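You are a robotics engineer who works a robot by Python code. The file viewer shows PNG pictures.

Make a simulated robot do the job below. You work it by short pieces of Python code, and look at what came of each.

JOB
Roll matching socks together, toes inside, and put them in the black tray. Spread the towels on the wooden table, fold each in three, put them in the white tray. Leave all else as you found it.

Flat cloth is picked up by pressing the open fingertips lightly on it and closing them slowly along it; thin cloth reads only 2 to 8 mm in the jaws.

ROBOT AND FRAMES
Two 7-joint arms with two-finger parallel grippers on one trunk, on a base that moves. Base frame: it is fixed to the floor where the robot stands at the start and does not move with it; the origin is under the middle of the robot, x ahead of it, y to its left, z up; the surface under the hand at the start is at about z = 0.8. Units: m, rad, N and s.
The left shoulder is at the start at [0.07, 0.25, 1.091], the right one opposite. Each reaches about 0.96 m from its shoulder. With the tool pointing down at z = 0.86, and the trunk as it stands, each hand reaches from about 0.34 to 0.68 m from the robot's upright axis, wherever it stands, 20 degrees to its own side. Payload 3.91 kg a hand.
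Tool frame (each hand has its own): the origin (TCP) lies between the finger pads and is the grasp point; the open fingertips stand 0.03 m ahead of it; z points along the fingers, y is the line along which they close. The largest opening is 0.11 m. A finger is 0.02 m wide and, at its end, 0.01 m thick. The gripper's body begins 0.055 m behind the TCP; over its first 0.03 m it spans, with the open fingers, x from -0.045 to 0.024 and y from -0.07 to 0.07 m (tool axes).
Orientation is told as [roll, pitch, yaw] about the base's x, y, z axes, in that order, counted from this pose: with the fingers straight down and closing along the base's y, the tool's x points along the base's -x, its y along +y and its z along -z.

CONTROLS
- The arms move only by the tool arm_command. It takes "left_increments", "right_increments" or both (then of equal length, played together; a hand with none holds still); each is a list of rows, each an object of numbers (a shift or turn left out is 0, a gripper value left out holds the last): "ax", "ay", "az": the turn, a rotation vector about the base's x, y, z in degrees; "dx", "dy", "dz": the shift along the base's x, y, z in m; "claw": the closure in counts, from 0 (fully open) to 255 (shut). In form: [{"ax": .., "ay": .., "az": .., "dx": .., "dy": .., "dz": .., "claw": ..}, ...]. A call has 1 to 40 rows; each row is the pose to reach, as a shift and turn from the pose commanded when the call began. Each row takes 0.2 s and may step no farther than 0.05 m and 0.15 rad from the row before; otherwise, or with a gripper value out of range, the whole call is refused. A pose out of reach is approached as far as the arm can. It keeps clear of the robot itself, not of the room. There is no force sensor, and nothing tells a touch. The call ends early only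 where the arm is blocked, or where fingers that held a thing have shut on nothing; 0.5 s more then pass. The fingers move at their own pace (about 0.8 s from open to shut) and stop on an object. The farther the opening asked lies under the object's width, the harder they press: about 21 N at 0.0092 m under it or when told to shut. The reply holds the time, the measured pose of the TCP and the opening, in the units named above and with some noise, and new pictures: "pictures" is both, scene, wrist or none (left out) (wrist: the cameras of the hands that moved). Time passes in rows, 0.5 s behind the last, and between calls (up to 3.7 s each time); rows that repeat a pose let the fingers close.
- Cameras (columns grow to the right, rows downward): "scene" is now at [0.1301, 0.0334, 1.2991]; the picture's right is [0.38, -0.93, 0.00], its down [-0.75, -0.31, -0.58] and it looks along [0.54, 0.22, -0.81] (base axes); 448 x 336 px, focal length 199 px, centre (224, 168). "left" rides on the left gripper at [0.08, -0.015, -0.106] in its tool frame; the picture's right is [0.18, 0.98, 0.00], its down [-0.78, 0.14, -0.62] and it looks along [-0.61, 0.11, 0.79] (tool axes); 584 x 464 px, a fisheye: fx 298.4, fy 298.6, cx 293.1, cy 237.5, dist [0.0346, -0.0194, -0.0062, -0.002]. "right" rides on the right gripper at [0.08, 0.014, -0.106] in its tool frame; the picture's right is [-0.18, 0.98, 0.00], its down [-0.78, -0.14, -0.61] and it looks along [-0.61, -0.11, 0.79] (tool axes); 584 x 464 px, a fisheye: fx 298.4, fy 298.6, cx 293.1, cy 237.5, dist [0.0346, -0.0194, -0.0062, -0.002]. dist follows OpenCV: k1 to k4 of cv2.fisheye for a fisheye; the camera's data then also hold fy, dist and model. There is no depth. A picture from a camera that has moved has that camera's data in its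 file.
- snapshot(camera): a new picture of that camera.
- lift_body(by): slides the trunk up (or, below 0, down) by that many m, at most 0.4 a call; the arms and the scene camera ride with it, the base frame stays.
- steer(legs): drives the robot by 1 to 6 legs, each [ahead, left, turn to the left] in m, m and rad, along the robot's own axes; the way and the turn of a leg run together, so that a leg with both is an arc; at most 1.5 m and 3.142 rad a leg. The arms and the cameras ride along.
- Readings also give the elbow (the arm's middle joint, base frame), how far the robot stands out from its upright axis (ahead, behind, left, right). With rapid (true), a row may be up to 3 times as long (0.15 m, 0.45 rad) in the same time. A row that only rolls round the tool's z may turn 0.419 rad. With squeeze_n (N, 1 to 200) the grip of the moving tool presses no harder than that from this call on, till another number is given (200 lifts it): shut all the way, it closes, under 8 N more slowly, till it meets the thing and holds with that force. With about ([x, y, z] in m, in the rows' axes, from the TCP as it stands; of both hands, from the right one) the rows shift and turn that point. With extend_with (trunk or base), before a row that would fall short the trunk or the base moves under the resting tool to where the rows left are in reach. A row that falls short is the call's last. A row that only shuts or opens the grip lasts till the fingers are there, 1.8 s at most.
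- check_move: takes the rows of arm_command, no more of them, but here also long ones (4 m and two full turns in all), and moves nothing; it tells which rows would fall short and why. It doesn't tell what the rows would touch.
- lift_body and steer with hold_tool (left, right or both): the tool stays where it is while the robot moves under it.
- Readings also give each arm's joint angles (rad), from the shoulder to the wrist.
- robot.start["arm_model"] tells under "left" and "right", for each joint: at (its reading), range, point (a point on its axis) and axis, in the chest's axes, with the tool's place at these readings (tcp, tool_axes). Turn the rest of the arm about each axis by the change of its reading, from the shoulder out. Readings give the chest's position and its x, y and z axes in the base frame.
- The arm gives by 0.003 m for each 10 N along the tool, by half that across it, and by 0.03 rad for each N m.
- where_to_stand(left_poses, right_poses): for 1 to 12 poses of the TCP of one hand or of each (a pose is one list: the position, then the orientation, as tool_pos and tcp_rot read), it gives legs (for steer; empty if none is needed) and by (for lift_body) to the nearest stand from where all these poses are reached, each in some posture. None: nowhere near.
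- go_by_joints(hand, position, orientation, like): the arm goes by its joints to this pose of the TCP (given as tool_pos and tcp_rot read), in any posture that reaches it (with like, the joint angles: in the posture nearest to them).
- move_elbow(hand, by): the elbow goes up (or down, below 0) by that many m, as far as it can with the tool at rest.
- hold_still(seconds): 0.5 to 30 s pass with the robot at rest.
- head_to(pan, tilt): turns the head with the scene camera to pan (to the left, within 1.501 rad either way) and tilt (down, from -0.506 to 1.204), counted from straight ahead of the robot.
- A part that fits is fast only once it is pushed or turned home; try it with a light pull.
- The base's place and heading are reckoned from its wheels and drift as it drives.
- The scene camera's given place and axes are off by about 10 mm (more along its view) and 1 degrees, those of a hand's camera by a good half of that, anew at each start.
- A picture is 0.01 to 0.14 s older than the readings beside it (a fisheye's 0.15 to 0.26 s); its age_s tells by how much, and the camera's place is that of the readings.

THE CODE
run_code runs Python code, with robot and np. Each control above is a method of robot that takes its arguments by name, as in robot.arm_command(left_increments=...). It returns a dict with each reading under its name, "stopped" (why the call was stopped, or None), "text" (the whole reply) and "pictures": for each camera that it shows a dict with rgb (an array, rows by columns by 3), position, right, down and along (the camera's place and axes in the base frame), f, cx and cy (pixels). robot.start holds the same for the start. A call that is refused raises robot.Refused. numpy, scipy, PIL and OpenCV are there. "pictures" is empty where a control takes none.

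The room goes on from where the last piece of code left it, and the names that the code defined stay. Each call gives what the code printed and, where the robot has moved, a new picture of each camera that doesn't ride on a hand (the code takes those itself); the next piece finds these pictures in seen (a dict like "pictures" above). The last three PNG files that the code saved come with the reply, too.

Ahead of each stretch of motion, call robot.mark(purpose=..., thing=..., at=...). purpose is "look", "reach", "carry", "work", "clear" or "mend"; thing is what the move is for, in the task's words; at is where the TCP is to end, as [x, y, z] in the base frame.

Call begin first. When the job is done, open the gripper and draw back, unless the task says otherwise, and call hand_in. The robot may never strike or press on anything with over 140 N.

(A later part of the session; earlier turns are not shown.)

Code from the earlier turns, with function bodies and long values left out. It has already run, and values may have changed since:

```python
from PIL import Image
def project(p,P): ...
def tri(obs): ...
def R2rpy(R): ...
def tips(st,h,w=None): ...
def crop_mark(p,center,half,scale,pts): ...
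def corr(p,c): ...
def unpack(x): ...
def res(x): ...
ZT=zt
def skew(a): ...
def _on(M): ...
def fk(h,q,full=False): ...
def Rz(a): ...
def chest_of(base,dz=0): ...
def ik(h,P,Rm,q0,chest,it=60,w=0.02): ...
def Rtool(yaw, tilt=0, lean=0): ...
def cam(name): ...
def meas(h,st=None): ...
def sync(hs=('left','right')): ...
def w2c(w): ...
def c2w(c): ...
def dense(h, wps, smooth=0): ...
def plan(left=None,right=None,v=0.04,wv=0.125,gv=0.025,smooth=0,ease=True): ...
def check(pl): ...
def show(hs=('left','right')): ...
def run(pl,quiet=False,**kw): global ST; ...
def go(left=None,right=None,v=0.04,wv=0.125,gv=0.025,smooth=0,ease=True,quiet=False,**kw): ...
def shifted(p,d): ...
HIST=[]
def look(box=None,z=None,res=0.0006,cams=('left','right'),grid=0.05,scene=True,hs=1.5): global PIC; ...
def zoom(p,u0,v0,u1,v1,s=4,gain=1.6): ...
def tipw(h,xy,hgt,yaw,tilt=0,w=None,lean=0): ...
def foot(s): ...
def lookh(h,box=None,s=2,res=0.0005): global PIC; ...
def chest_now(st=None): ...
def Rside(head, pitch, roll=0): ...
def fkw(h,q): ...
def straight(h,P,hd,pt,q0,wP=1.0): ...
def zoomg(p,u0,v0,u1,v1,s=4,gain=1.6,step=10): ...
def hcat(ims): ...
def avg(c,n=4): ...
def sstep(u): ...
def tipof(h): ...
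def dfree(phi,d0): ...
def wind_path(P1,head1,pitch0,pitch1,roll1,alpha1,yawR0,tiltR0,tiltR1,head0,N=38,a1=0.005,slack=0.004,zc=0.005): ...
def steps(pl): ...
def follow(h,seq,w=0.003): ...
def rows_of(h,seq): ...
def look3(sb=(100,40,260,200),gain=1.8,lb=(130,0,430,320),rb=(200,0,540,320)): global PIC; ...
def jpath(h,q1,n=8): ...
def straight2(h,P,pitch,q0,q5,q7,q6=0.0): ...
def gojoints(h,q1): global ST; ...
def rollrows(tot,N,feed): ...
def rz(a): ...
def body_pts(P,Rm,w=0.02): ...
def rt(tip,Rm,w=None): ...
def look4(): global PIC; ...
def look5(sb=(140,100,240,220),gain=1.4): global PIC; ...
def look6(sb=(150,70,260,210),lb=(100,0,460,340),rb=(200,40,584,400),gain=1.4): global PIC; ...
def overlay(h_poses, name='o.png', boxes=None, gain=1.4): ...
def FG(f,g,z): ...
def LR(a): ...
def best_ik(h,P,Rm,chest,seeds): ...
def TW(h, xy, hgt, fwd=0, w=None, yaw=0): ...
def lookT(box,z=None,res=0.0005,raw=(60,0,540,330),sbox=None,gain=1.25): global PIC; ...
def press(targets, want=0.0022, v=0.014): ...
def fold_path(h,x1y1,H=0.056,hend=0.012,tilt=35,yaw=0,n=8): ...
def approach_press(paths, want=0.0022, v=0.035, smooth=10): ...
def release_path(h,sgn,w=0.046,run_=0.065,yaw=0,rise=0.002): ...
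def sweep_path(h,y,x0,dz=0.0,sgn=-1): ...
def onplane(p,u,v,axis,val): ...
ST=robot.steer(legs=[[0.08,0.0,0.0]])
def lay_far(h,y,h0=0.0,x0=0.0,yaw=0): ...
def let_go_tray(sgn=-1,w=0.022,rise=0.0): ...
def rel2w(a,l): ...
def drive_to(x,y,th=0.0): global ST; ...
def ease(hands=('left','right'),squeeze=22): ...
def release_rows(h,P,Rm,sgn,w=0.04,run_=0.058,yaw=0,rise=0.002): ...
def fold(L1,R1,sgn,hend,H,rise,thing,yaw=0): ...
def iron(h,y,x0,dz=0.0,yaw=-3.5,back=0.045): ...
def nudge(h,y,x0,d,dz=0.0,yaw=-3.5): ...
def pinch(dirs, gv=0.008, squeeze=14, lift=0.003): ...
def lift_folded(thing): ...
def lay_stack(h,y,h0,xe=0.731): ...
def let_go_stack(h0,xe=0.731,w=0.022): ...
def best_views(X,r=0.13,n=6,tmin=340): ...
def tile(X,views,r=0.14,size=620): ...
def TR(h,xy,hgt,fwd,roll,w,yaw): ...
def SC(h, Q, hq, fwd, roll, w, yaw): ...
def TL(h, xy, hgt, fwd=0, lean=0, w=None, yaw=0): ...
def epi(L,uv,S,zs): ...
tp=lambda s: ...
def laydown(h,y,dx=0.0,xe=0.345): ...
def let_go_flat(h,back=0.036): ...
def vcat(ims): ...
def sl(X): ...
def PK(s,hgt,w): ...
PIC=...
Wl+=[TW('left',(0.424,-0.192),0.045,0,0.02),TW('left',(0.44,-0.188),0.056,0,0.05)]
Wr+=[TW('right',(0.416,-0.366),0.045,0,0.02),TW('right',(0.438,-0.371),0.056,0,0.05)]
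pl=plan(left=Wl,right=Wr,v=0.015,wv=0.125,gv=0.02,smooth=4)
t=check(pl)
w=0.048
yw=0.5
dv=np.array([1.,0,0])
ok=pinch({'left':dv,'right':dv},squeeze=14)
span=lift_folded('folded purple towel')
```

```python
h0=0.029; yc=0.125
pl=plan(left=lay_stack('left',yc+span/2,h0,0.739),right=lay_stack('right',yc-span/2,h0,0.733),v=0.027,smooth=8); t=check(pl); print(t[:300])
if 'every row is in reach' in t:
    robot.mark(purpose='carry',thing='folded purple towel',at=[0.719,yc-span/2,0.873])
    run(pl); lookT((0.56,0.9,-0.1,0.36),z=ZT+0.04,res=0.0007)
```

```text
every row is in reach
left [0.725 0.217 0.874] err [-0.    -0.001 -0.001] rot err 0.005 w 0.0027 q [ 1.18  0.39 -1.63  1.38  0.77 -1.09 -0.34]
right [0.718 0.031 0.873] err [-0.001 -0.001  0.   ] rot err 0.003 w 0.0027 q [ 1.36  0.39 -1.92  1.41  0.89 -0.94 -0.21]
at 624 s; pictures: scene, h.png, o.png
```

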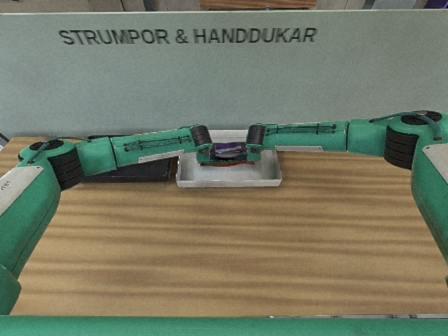

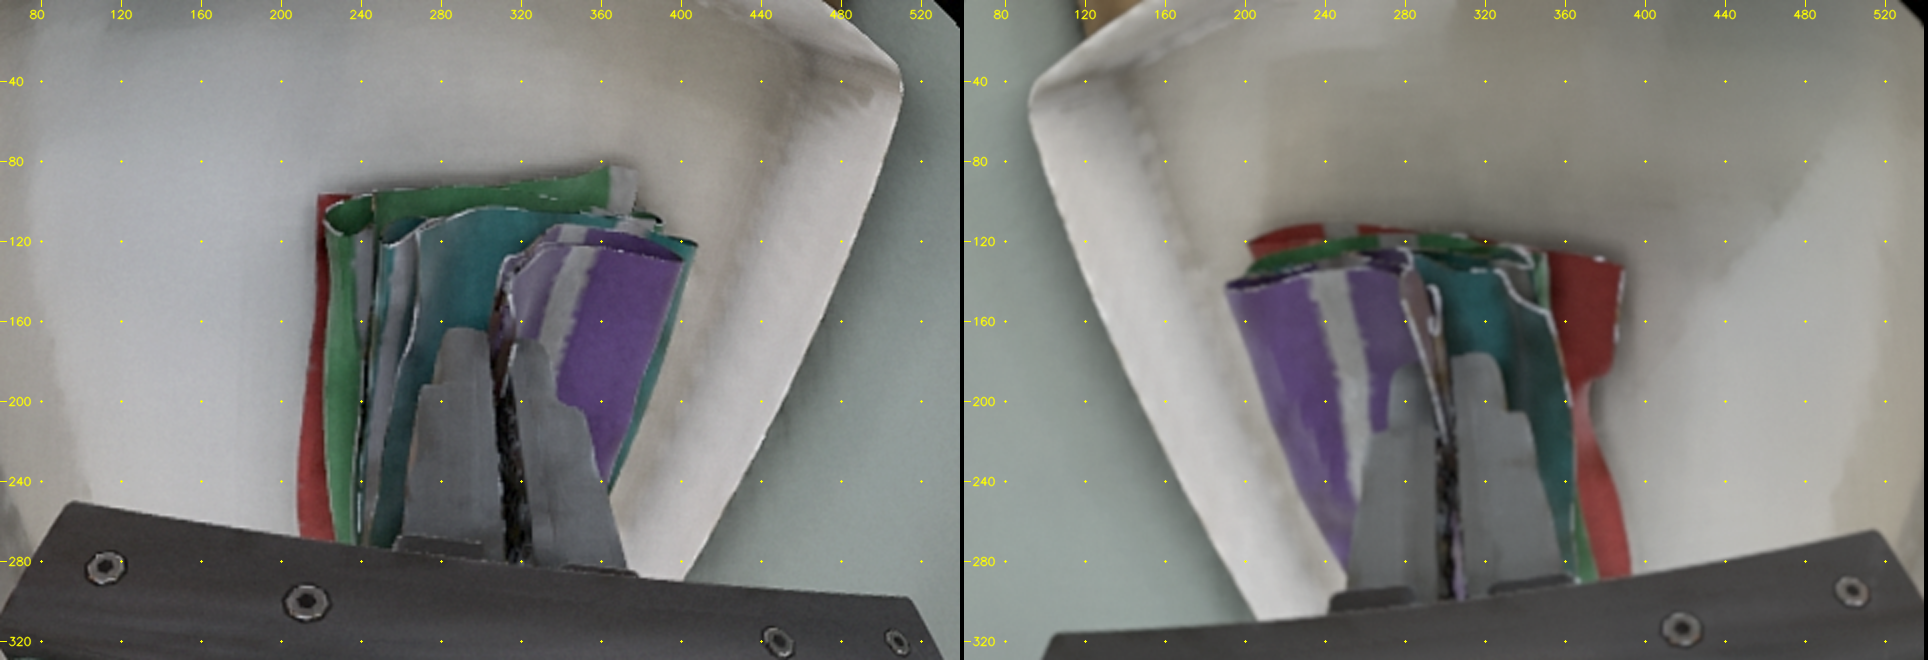

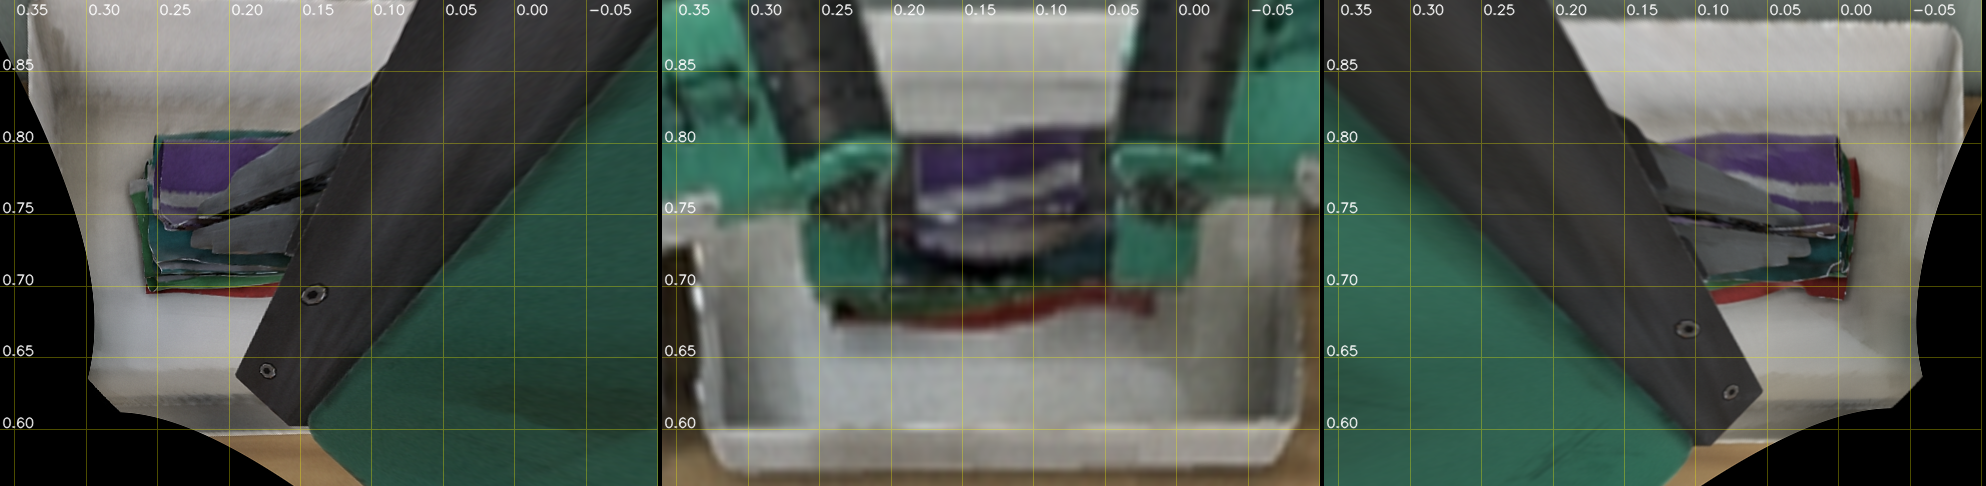

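```python
h0=0.028
pl={'left':let_go_stack(h0,0.739)['left'],'right':let_go_stack(h0,0.733)['right']}; t=check(pl); print(t[:200])
if 'every row is in reach' in t:
    robot.mark(purpose='clear',thing='folded purple towel',at=[0.639,yc-span/2,0.916])
    run(pl); lookT((0.56,0.9,-0.1,0.36),z=ZT+0.04,res=0.0007)
    Image.fromarray(hcat([zoomg(PIC['left'],320,70,560,310,4,1.3,20),zoomg(PIC['right'],60,90,300,330,4,1.3,20)])).save('h.png')
```

```text
every row is in reach
left [0.644 0.217 0.918] err [-0.    -0.001  0.001] rot err 0.005 w 0.0218 q [ 1.23  0.46 -1.59  1.59  1.06 -1.32 -0.37]
right [0.638 0.032 0.916] err [-0.001  0.     0.   ] rot err 0.004 w 0.0216 q [ 1.44  0.47 -1.89  1.61  1.21 -1.13 -0.3 ]
at 627 s; pictures: scene, o.png, h.png
```

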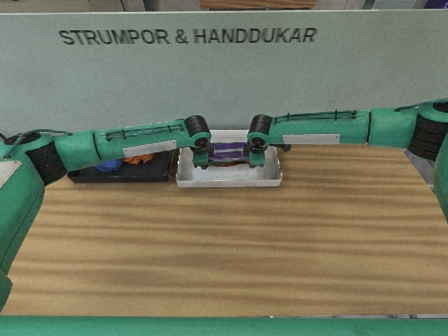

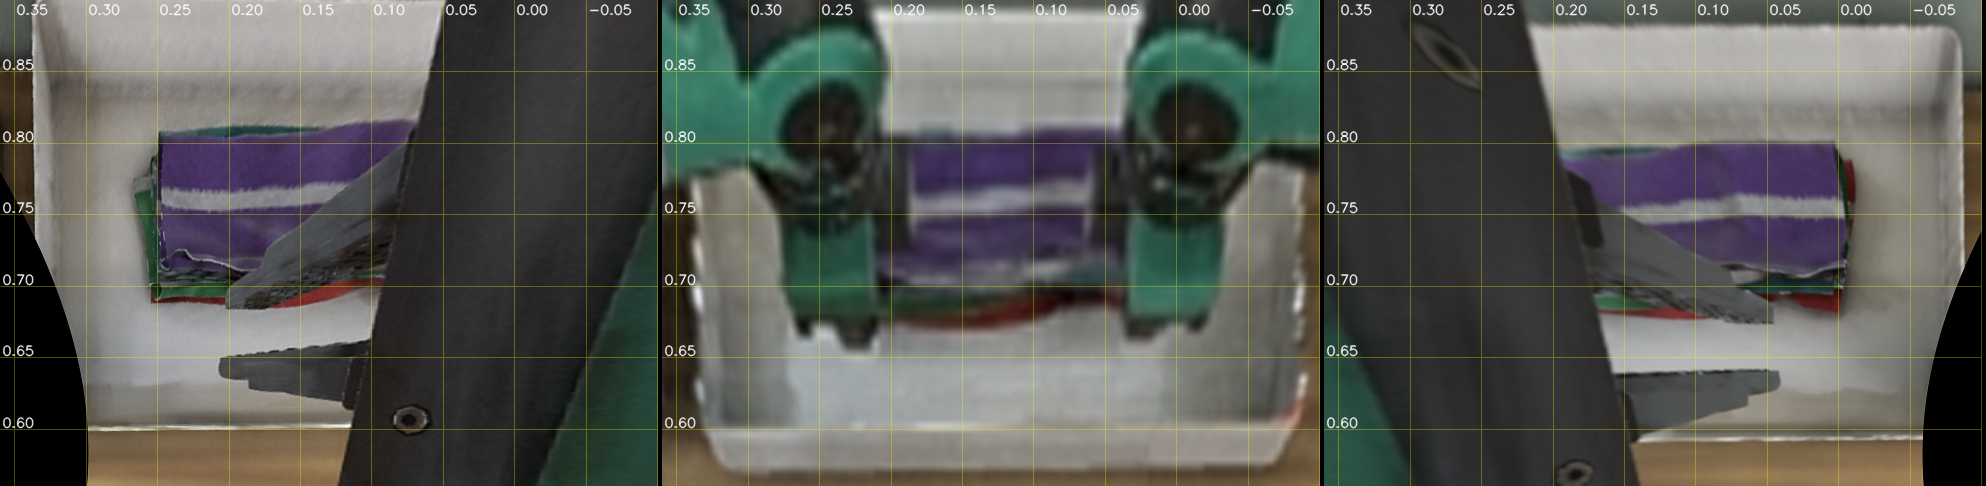

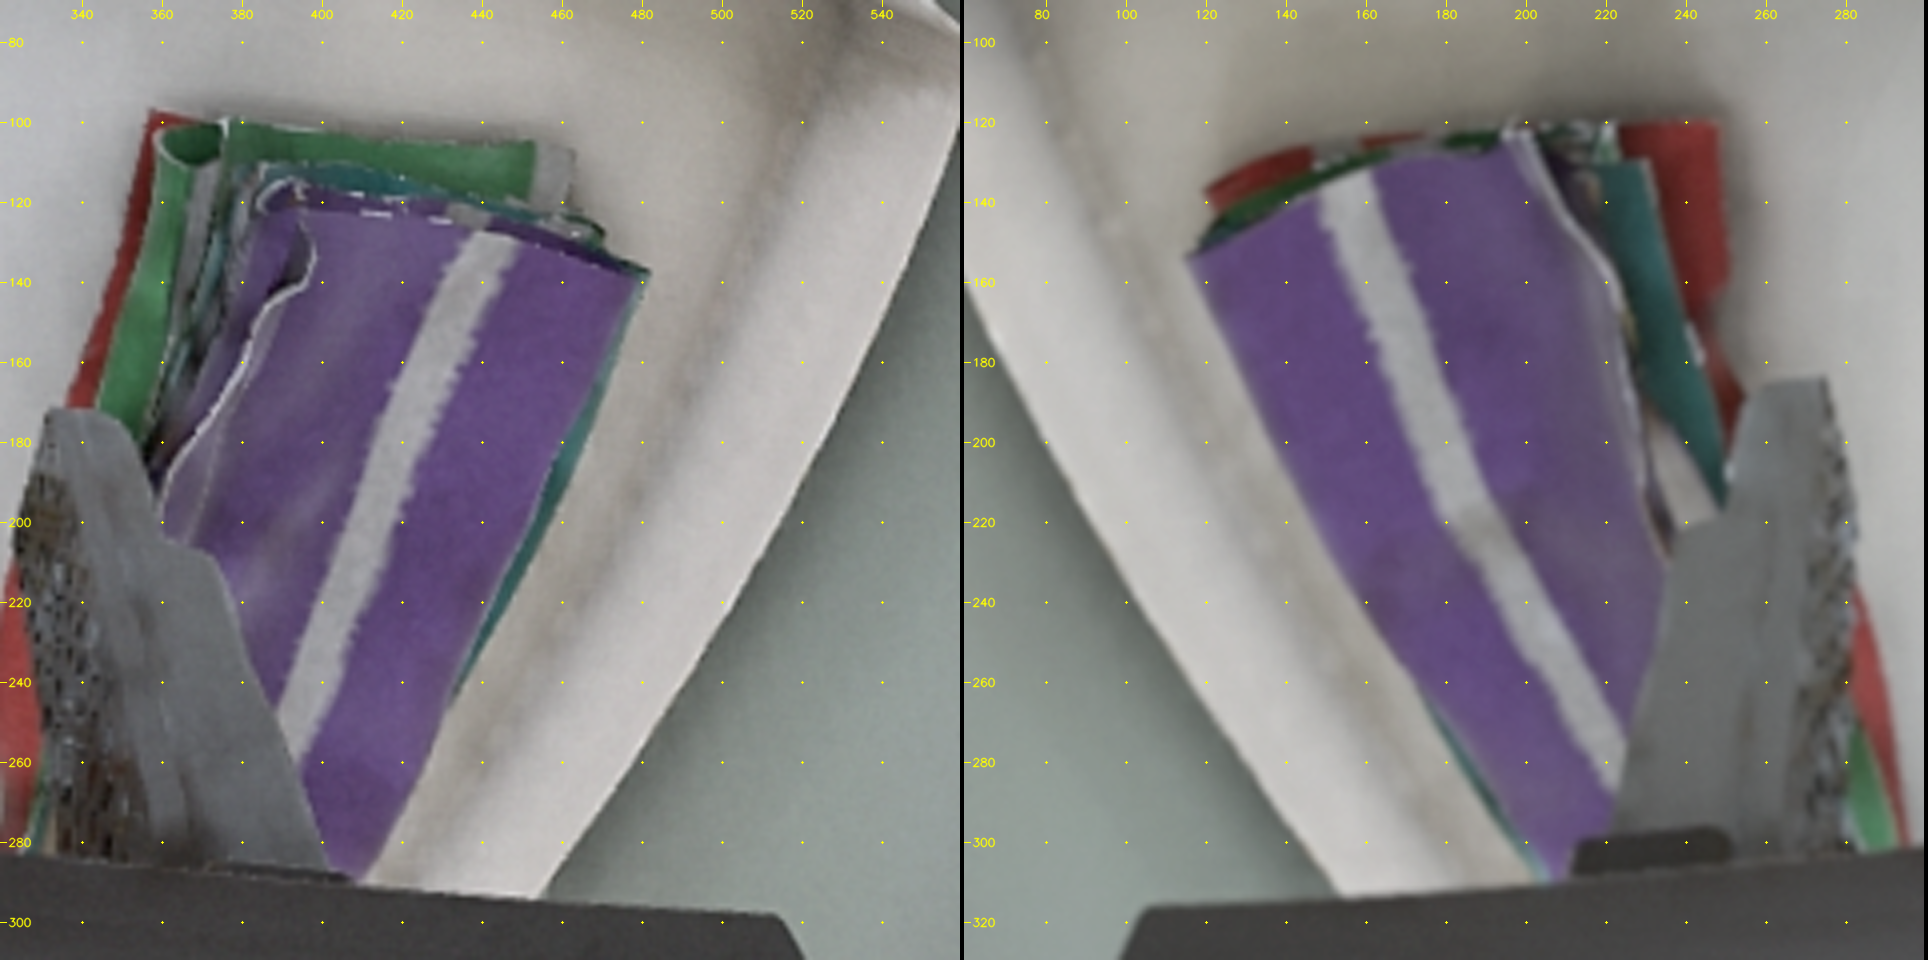

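```python
b=ST['robot x, y, heading']
pl=plan(left=[TW('left',(0.56,b[1]+0.13),0.15,20,0.06),TW('left',(0.47,b[1]+0.22),0.20,30,0.105)],right=[TW('right',(0.555,b[1]-0.15),0.15,20,0.06),TW('right',(0.47,b[1]-0.22),0.20,30,0.105)],v=0.035,smooth=10); t=check(pl); print(t[:300])
if 'every row is in reach' in t:
    robot.mark(purpose='clear',thing='towels in the white tray',at=[0.455,b[1]-0.22,1.025])
    run(pl)
    PIC={c:avg(c,5) for c in('scene','left','right')}; HIST.append((ST,PIC))
    Image.fromarray(zoomg(PIC['scene'],50,110,300,210,7,1.4,20)).save('s.png')
    Image.fromarray(hcat([zoomg(PIC['left'],260,0,584,320,3,1.3,40),zoomg(PIC['right'],40,20,340,340,3,1.3,40)])).save('h.png')
```

```text
every row is in reach
left [0.455 0.353 1.027] err [-0.    -0.001  0.001] rot err 0.003 w 0.1048 q [ 1.26  1.04 -1.63  2.48  0.69 -1.46 -0.05]
right [ 0.454 -0.086  1.025] err [-0.001 -0.     0.001] rot err 0.004 w 0.1048 q [ 1.59  0.99 -1.99  2.48  0.71 -1.33  0.08]
at 630 s; pictures: scene, s.png, h.png
```

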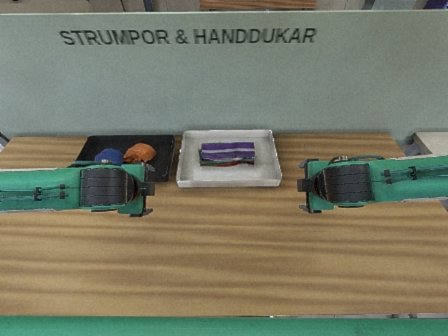

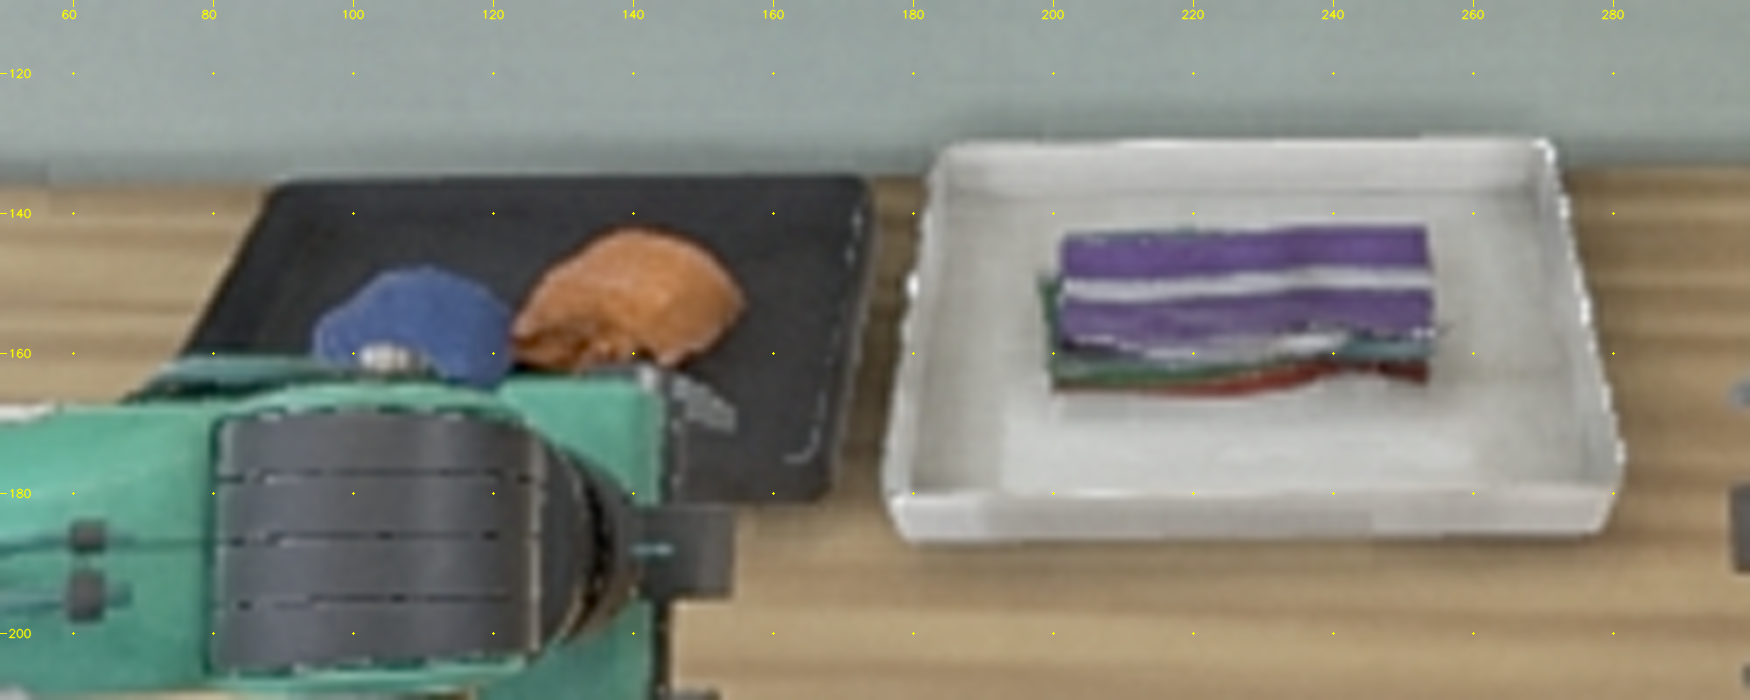

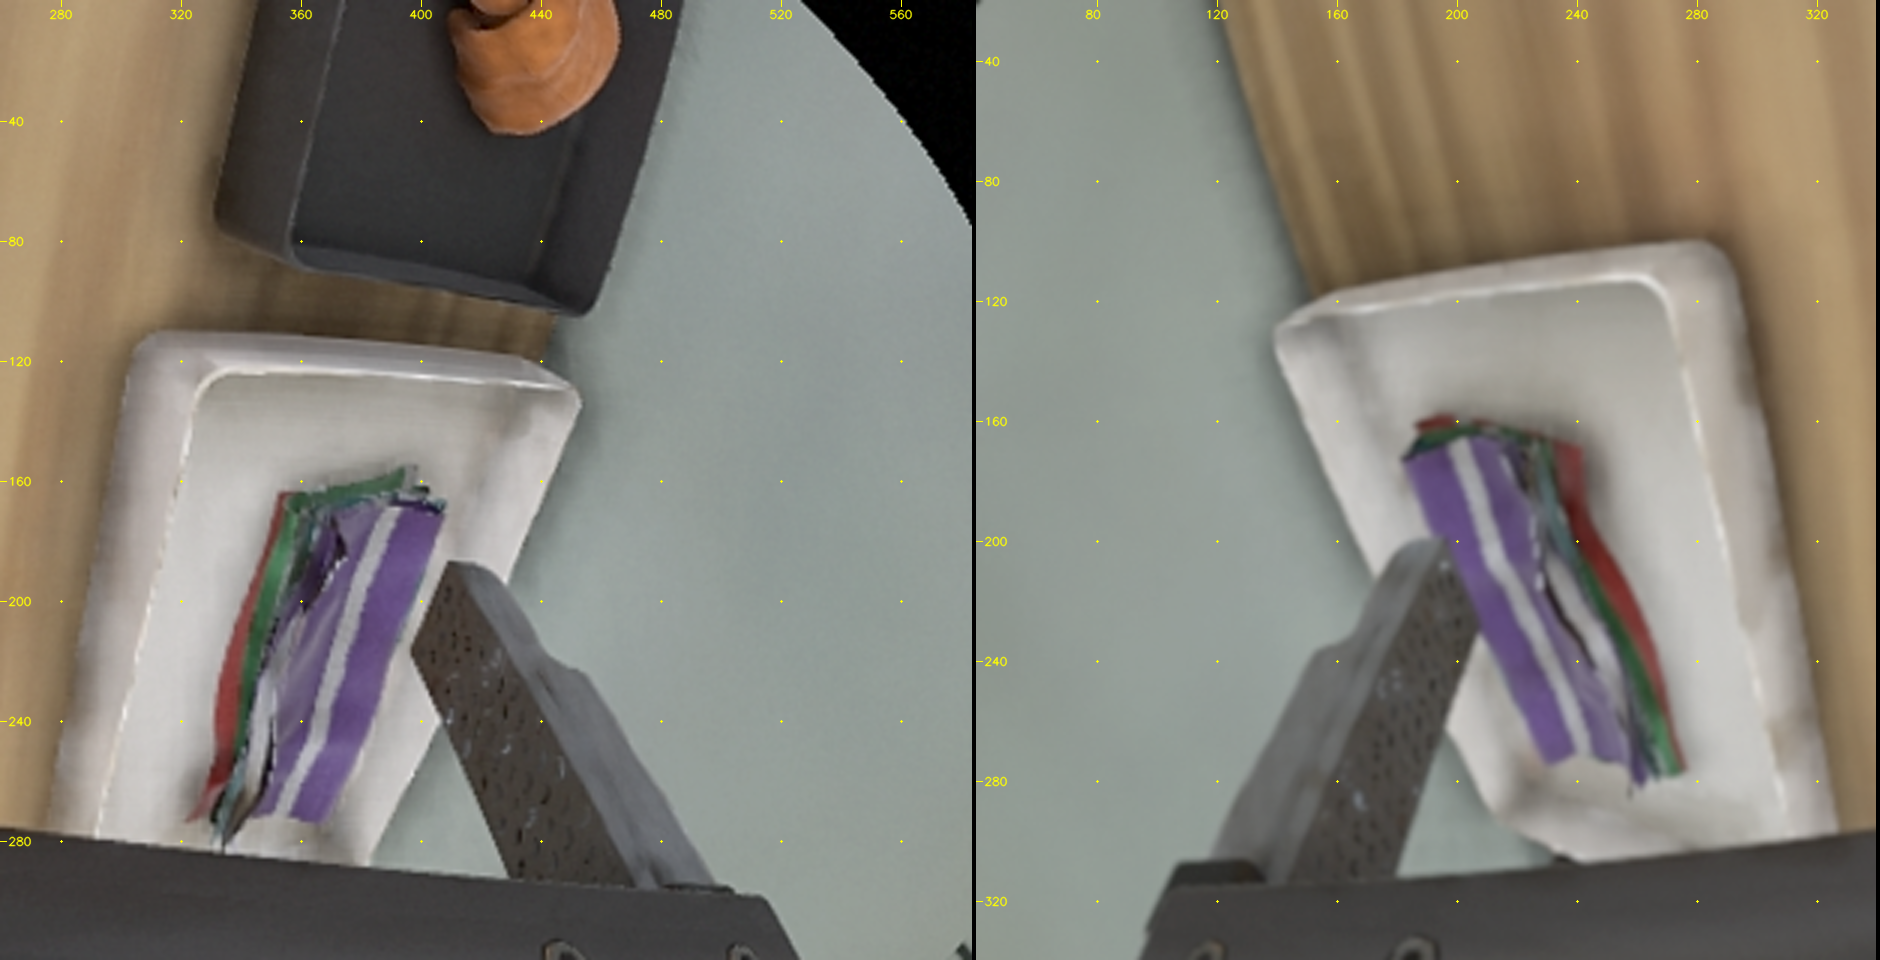

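```python
L=PIC['left']; R=PIC['right']
Image.fromarray(hcat([zoomg(L,315,148,415,292,9,1.4,10),zoomg(R,175,148,285,292,9,1.4,10)])).save('h3.png')
for n,o in(('farL',[(L,408,171),(R,230,275)]),('farR',[(L,368,273),(R,183,172)]),('stripeL',[(L,390,168),(R,242,272)]),('stripeR',[(L,354,272),(R,201,167)])):
    X,e=tri(o); print(n,X.round(3),np.round(e,4))
```

```text
farL [0.805 0.251 0.833] [0.006 0.006]
farR [0.813 0.007 0.833] [0.006 0.006]
stripeL [0.78  0.248 0.815] [0.004 0.004]
stripeR [0.785 0.006 0.817] [0.007 0.007]
at 630 s; pictures: h3.png
```

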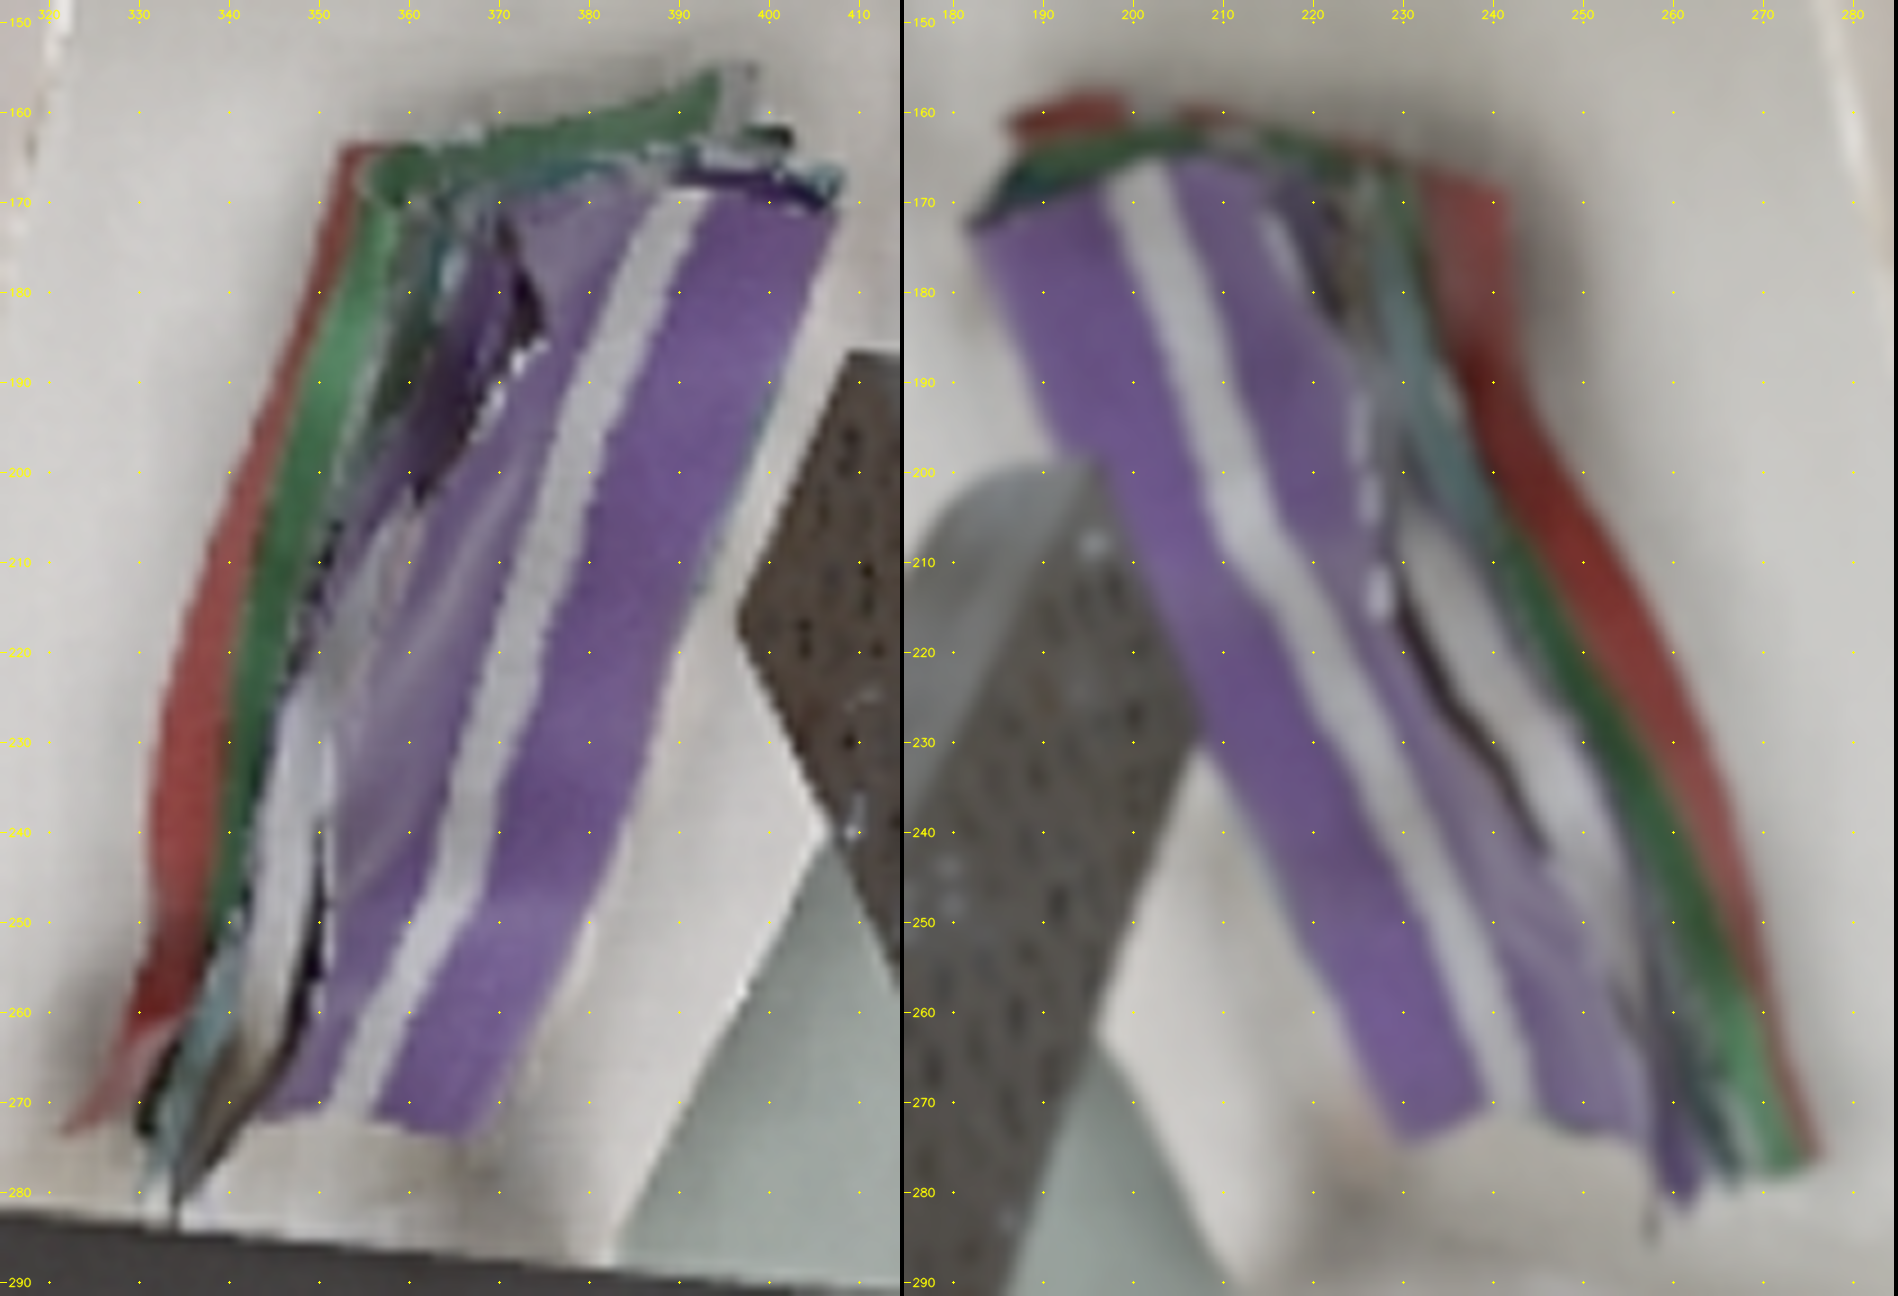

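```python
S=PIC['scene']
for n,o in(('flapL',[(L,375,186),(R,257.5,286)]),('flapR',[(L,334,284),(R,215,171)]),('foldL',[(L,366,174),(R,261,282)]),('redL',[(L,352.5,164),(R,276.5,277)]),('redR',[(L,321,274),(R,242,169)]),('mid',[(L,351,228),(R,246,242)]),('mid2',[(L,350.5,258),(R,227,214)])):
    X,e=tri(o); print(n,X.round(3),np.round(e,4),project(S,X).round(1))
Lp=HIST[-2][1]['left']; Rp=HIST[-2][1]['right']
for n,o in(('flapL',[(L,375,186),(Lp,398,140)]),('farL',[(L,407.5,171.5),(Lp,480,138)]),('stripeL',[(L,390,168.5),(Lp,444,128)]),('flapR',[(R,215,171),(Rp,196,124)]),('farR',[(R,182,173),(Rp,115,153)]),('stripeR',[(R,201,167),(Rp,155,135)])):
    X,e=tri(o); print(n,X.round(3),np.round(e,4))
```

```text
flapL [0.717 0.237 0.845] [0.005 0.005] [201.6 157.3]
flapR [0.729 0.001 0.829] [0.001 0.001] [256.  157.3]
foldL [0.719 0.245 0.824] [0.001 0.001] [200.3 159.9]
redL [0.704 0.252 0.8  ] [0.005 0.005] [199.1 166.1]
redR [0.707 0.013 0.801] [0.005 0.005] [252.9 165.3]
mid [0.721 0.143 0.826] [0.003 0.003] [223.7 159.2]
mid2 [0.734 0.079 0.836] [0.004 0.004] [238.4 155.5]
flapL [0.729 0.231 0.842] [0.001 0.001]
farL [0.823 0.244 0.828] [0. 0.]
stripeL [0.798 0.24  0.807] [0.001 0.001]
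flapR [ 0.724 -0.001  0.833] [0. 0.]
farR [0.814 0.007 0.83 ] [0.002 0.002]
stripeR [0.78  0.005 0.811] [0. 0.]
at 630 s; pictures: none, as the robot has not moved
```

Request:
hand_in()

```text
Handed in.
```

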